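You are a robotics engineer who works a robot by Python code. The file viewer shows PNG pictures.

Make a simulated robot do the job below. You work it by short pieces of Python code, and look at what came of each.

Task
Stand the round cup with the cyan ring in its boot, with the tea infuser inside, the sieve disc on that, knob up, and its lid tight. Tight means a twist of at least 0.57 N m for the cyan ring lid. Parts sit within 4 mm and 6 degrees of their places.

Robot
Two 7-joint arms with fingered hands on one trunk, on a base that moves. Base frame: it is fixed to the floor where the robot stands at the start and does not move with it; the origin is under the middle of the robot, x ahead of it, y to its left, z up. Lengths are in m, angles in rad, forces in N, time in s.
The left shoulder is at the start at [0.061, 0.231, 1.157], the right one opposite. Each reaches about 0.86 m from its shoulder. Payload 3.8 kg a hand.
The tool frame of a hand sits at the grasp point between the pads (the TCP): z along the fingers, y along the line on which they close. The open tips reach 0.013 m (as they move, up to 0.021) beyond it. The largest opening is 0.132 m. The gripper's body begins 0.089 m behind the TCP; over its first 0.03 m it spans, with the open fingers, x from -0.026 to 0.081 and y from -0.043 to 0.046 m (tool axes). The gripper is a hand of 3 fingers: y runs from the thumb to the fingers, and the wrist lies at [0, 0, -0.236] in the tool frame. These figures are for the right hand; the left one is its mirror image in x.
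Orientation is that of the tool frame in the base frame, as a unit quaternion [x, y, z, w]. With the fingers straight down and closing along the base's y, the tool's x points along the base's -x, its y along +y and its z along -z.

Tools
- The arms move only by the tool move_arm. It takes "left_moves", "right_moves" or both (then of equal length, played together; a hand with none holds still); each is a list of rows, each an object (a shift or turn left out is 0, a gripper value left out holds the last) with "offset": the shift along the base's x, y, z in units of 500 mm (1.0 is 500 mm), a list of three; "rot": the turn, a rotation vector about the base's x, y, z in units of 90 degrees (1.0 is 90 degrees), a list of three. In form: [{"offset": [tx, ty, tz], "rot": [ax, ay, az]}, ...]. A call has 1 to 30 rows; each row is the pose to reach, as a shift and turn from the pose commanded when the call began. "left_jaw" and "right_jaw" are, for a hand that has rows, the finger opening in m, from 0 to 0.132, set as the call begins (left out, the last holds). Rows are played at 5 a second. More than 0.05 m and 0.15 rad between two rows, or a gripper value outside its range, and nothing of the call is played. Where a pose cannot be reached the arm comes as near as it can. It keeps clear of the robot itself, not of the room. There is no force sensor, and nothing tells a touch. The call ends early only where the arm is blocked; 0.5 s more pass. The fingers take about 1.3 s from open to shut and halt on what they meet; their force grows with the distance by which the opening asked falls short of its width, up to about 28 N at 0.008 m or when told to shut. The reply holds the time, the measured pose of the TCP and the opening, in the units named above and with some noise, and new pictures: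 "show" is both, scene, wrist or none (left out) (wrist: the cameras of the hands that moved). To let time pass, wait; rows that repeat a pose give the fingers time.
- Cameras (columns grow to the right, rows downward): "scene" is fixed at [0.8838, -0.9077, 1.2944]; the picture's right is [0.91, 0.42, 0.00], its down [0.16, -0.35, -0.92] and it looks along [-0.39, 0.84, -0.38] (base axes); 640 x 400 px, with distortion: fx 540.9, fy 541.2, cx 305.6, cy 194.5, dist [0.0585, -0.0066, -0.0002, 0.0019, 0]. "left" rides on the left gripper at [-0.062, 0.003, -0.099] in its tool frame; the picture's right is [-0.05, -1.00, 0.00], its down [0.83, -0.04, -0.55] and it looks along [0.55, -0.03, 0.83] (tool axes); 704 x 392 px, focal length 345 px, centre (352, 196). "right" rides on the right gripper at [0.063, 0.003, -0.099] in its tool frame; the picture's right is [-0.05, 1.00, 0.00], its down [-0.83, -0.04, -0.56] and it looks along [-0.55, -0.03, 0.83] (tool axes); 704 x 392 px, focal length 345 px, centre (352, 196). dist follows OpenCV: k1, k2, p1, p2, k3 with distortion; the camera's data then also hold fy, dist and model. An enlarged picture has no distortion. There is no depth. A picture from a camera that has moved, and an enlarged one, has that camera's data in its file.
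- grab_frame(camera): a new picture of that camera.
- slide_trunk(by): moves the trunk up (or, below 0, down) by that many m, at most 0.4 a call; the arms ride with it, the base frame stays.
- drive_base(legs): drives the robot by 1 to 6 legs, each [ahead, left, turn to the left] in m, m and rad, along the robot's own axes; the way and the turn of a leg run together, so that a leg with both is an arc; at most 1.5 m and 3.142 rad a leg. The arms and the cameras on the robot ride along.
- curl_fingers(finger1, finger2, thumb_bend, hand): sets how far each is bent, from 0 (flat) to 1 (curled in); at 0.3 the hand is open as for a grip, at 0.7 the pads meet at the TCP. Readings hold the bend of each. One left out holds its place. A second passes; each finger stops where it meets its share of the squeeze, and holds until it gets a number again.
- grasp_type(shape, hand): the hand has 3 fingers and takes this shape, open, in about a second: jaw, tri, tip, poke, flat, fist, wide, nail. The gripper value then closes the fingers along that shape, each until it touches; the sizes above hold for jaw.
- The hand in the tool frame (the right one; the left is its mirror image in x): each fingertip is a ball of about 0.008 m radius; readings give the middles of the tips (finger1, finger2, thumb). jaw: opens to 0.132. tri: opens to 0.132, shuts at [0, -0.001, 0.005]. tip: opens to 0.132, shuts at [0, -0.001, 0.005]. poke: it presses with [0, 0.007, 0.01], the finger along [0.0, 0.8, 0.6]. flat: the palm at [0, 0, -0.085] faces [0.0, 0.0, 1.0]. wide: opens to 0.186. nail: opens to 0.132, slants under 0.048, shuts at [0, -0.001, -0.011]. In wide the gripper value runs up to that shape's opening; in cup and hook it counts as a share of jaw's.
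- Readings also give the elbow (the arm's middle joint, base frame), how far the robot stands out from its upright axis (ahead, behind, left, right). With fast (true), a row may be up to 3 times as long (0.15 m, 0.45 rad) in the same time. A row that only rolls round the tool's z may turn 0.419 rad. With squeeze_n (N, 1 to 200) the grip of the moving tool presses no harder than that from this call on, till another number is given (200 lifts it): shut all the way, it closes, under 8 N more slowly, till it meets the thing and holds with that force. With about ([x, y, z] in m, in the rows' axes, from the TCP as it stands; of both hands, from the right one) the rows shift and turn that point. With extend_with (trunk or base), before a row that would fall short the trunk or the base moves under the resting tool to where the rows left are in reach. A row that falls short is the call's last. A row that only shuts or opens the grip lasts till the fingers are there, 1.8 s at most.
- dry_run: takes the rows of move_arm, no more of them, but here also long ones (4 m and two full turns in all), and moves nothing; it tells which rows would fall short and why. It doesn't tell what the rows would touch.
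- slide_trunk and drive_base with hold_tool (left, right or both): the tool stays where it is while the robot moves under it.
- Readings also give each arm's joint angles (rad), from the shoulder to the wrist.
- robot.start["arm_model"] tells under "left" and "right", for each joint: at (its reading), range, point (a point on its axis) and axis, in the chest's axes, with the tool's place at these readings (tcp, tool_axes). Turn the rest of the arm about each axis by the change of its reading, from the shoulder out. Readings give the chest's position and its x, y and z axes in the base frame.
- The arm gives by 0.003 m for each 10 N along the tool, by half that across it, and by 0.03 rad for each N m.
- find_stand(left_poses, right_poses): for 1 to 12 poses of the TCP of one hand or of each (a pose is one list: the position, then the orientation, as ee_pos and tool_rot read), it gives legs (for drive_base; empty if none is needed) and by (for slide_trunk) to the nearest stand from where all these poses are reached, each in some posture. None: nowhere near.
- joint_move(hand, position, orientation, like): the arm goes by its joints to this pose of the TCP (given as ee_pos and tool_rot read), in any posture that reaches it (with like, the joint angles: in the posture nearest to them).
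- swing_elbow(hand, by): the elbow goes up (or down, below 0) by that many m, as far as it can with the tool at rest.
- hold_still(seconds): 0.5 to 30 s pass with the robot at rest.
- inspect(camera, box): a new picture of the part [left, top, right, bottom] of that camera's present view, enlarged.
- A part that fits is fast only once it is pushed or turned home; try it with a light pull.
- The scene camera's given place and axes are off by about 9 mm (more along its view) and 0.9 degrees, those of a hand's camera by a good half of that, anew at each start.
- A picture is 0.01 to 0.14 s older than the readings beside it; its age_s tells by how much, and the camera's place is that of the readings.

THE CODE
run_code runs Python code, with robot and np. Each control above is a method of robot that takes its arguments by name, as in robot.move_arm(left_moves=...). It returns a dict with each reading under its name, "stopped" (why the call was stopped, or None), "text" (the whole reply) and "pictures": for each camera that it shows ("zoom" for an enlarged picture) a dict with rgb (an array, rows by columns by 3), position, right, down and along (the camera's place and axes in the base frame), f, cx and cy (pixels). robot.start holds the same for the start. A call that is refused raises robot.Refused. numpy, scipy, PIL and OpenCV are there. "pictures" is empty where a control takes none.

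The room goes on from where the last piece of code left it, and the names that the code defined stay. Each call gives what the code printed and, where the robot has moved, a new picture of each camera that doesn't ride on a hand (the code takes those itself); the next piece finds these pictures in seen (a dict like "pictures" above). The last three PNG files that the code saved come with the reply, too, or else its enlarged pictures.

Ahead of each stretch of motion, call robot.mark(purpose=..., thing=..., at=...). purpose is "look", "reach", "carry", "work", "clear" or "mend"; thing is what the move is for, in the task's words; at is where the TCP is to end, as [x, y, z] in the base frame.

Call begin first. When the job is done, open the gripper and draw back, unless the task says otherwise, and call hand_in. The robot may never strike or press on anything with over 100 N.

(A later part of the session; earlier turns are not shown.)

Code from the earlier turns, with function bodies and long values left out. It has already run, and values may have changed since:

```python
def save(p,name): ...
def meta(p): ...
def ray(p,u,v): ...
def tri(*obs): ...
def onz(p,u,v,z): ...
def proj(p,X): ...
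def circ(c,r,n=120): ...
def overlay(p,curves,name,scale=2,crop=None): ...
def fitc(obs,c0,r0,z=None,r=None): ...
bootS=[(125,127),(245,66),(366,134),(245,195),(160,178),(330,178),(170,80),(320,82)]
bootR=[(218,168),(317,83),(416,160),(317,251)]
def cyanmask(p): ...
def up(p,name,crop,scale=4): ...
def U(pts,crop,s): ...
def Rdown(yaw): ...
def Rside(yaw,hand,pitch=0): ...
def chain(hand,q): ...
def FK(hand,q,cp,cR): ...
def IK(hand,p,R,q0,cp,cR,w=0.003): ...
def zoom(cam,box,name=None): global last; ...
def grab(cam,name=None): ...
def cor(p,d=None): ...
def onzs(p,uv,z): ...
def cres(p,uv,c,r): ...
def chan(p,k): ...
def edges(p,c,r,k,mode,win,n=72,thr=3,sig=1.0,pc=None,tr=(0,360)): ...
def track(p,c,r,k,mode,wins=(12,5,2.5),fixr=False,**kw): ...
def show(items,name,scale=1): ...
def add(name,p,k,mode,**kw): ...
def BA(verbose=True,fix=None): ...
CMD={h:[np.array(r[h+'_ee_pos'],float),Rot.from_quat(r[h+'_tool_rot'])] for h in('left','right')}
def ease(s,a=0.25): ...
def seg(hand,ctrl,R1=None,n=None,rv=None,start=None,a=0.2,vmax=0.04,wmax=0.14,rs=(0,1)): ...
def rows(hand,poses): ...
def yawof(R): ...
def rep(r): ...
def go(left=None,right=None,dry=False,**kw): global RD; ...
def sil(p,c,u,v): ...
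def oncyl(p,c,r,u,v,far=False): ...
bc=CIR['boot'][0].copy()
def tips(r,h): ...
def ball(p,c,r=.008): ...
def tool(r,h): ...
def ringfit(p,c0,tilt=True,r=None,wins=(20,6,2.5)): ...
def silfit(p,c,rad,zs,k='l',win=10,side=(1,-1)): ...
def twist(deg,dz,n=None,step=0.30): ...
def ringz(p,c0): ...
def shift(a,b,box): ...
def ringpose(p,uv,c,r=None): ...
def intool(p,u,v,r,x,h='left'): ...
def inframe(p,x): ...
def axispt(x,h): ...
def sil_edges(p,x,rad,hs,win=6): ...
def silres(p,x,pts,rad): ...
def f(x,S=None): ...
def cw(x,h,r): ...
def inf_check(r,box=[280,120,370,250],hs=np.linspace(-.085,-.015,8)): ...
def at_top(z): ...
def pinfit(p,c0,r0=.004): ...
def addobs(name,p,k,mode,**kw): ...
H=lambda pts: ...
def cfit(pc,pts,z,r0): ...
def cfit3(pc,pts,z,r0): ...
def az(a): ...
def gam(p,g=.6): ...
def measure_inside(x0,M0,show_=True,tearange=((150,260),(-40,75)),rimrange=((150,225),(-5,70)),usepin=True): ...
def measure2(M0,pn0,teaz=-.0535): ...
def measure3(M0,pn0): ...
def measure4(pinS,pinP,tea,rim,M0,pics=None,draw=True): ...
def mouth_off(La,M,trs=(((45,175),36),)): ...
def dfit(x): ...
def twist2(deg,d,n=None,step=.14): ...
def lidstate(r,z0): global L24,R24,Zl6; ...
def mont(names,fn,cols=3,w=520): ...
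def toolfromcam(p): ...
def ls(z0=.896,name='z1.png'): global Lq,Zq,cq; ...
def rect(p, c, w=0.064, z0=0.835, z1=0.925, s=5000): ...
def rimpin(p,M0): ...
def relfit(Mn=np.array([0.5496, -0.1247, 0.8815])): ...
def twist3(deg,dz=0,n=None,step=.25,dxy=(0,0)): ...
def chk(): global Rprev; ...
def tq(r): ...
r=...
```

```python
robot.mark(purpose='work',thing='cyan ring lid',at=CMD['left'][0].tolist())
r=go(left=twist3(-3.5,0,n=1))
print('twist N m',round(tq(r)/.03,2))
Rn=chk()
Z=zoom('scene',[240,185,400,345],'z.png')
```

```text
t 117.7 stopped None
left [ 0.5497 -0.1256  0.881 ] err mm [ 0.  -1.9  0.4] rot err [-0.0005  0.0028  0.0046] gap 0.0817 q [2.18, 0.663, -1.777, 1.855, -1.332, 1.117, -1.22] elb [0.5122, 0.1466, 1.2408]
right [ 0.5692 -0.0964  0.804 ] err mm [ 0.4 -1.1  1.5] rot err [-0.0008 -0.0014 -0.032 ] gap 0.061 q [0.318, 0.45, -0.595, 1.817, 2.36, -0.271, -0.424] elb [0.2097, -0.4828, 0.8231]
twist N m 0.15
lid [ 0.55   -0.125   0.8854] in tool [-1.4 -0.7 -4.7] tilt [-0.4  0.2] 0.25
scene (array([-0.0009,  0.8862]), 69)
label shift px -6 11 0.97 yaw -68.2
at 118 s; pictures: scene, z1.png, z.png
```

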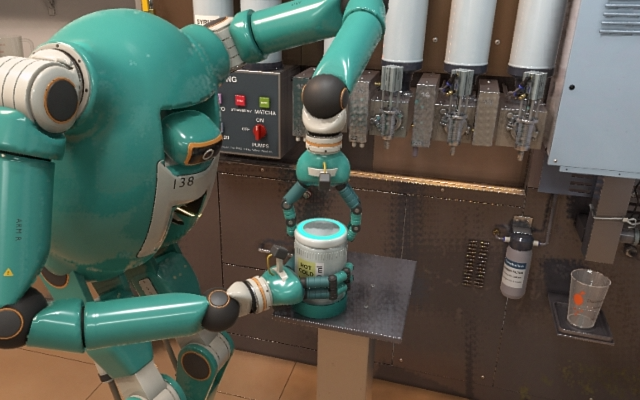

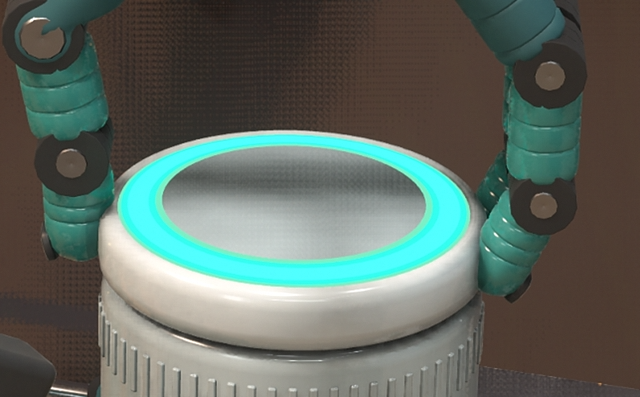

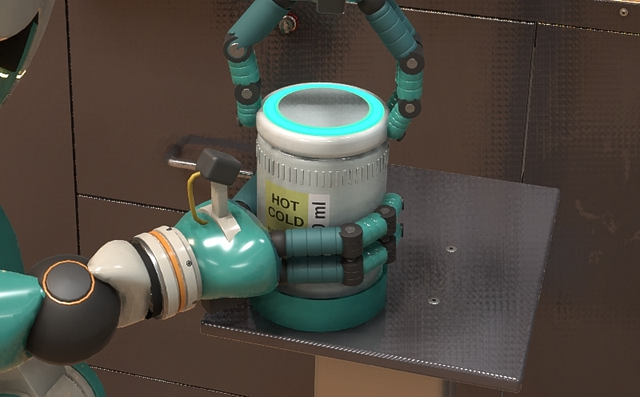

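```python
pL=CMD['left'][0]+np.array([-0.01,0.03,0.09])
robot.mark(purpose='clear',thing='cyan ring lid',at=pL.tolist())
r=go(left=[tuple(CMD['left'])],left_jaw=0.118)
pR,RR_=CMD['right'];pR2=pR-0.125*np.r_[RR_.apply([0,0,1])[:2],0]+[0,0,.004]
ll=seg('left',[CMD['left'][0]+[0,0,.05],pL],None,n=6)
rr=[(pR,RR_)]*5+seg('right',[pR2],None,n=6)
print(pR2)
robot.mark(purpose='clear',thing='round cup with the cyan ring',at=pR2.tolist())
r=go(left=ll,right=rr,right_jaw=0.132)
Z=zoom('scene',[240,185,400,345],'z.png')
Lf=grab('left','l.png');Rf=grab('right','r.png')
```

```text
t 119.2 stopped None
left [ 0.5494 -0.1254  0.8814] err mm [-0.3 -1.7  0.8] rot err [-0.0022  0.0039 -0.0026] gap 0.1167 q [2.182, 0.665, -1.773, 1.857, -1.332, 1.121, -1.229] elb [0.5122, 0.1466, 1.2408]
right [ 0.5685 -0.0957  0.8029] err mm [-0.3 -0.4  0.4] rot err [-0.0018 -0.0012 -0.006 ] gap 0.061 q [0.333, 0.469, -0.602, 1.813, 2.365, -0.29, -0.408] elb [0.2169, -0.4869, 0.8251]
[ 0.5021 -0.2005  0.8065]
t 121.8 stopped None
left [ 0.5382 -0.0938  0.9716] err mm [-1.5 -0.1  1. ] rot err [-0.0022  0.0039 -0.001 ] gap 0.1173 q [2.327, 0.836, -1.703, 1.951, -1.168, 1.239, -1.295] elb [0.4885, 0.187, 1.2922]
right [ 0.5006 -0.2008  0.8067] err mm [-1.5 -0.3  0.2] rot err [-0.0013  0.0005 -0.0015] gap 0.1316 q [0.024, 0.627, -0.387, 1.983, 2.436, -0.508, -0.445] elb [0.121, -0.5432, 0.8619]
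at 122 s; pictures: scene, z.png, l.png, r.png
```

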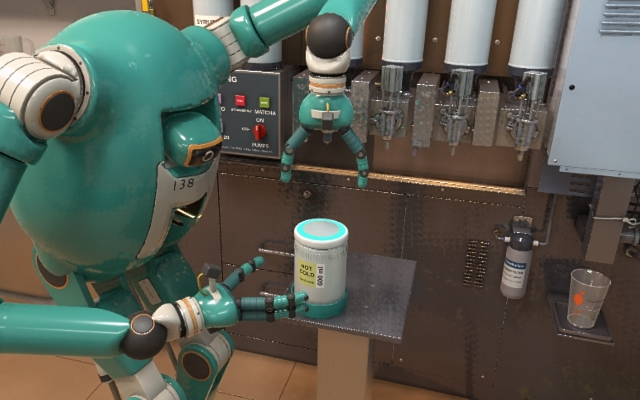

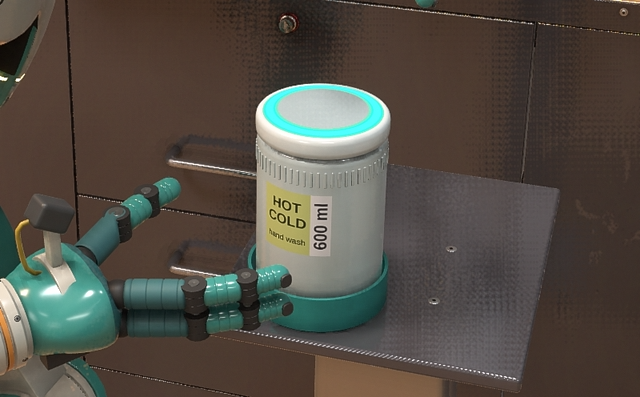

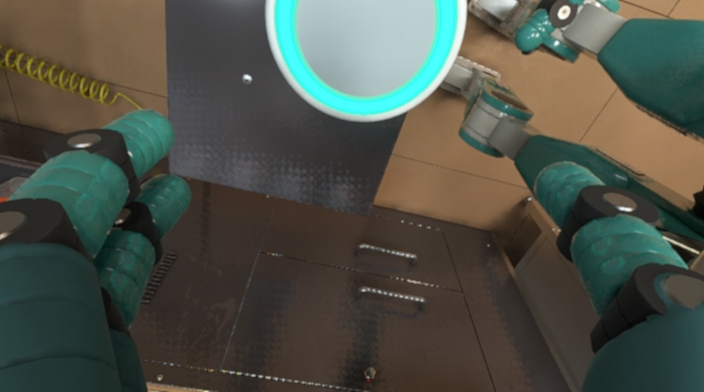

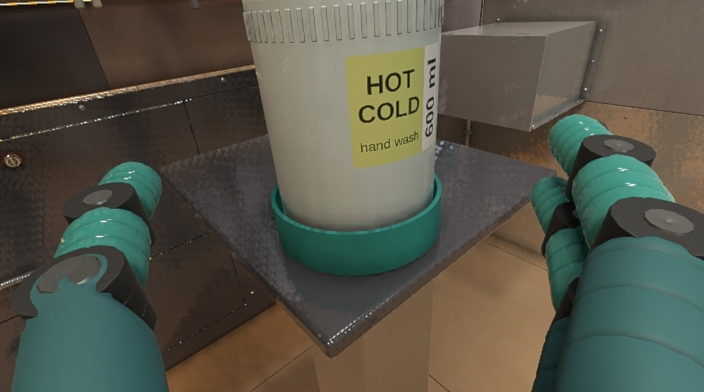

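```python
Zf_=zoom('scene',[285,205,360,255],'z1.png');Mn=np.array([.5496,-.1247,.8815]);print(ringz(Zf_,np.r_[Mn[:2],.8853]))
c,n,e,uv=ringfit(Lf,np.r_[Mn[:2],.8853]);print(c,ringpose(Lf,uv,c))
print('lid');silfit(Zf_,Mn,.048,[.879],win=14);print('body');silfit(Zf_,Mn,.047,[.862,.850],win=14)
Zb_=zoom('scene',[280,272,365,328],'z2.png')
overlay(cor(Rf),[circ(np.r_[Mn[:2],.7615],.0523),circ(np.r_[Mn[:2],.7615],.047),circ(np.r_[Mn[:2],.7325],.0523),circ(np.r_[Mn[:2],.844],.047)],'o1.png',3,crop=(220,0,500,300))
print(bc,bootS,bootR)
```

```text
(array([-0.0005,  0.8848]), 66)
[ 0.5506 -0.1252  0.8852] (array([ 0.5506, -0.1252,  0.8852]), array([0., 0.]), 0.0)
lid
z 0.879 right/left r [0.0476, 0.0484] shift right mm -0.4 along [0.9216 0.3881]
body
z 0.862 right/left r [0.0471, 0.048] shift right mm -0.45 along [0.9216 0.3881]
z 0.85 right/left r [0.0473, 0.0483] shift right mm -0.5 along [0.9216 0.3881]
[ 0.5528 -0.1189  0.7605] [(125, 127), (245, 66), (366, 134), (245, 195), (160, 178), (330, 178), (170, 80), (320, 82)] [(218, 168), (317, 83), (416, 160), (317, 251)]
at 122 s; pictures: z1.png, z2.png, o1.png
```

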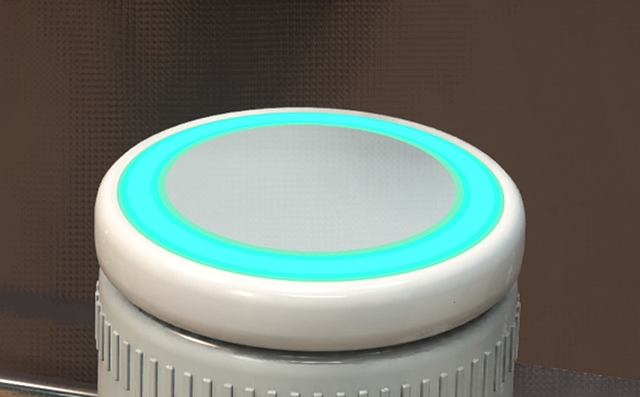

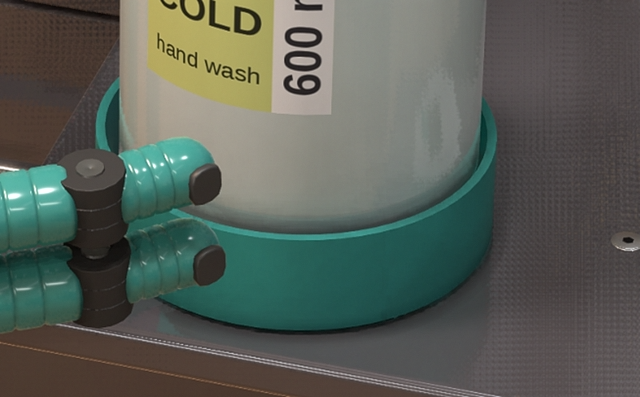

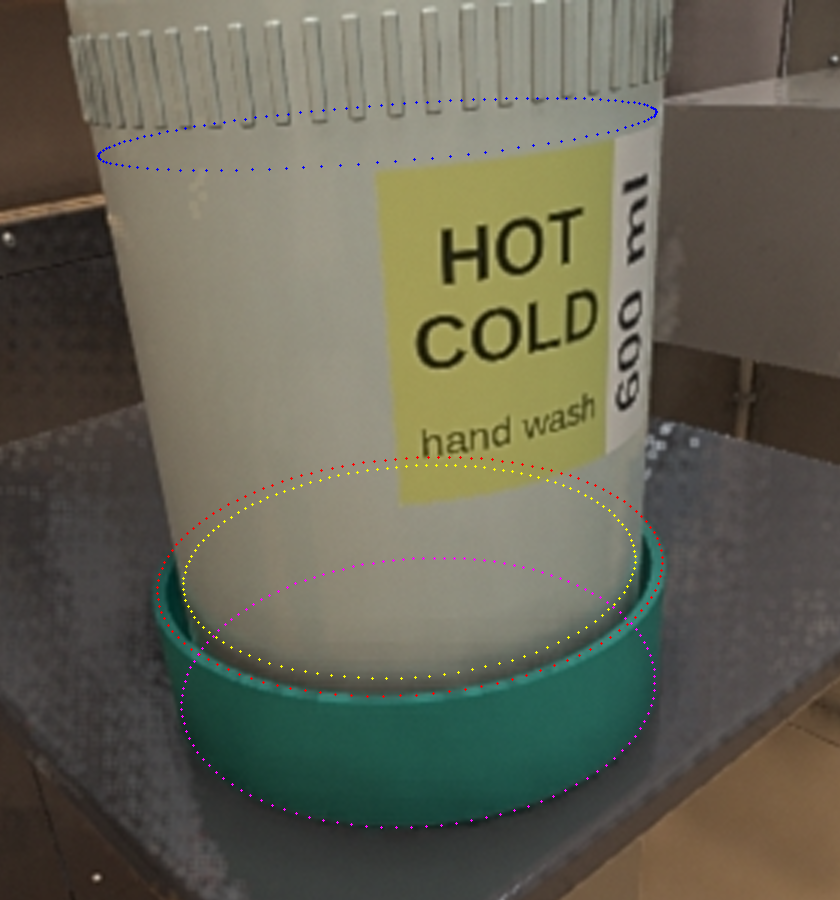

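Request:
hand_in()

```text
Handed in.
```

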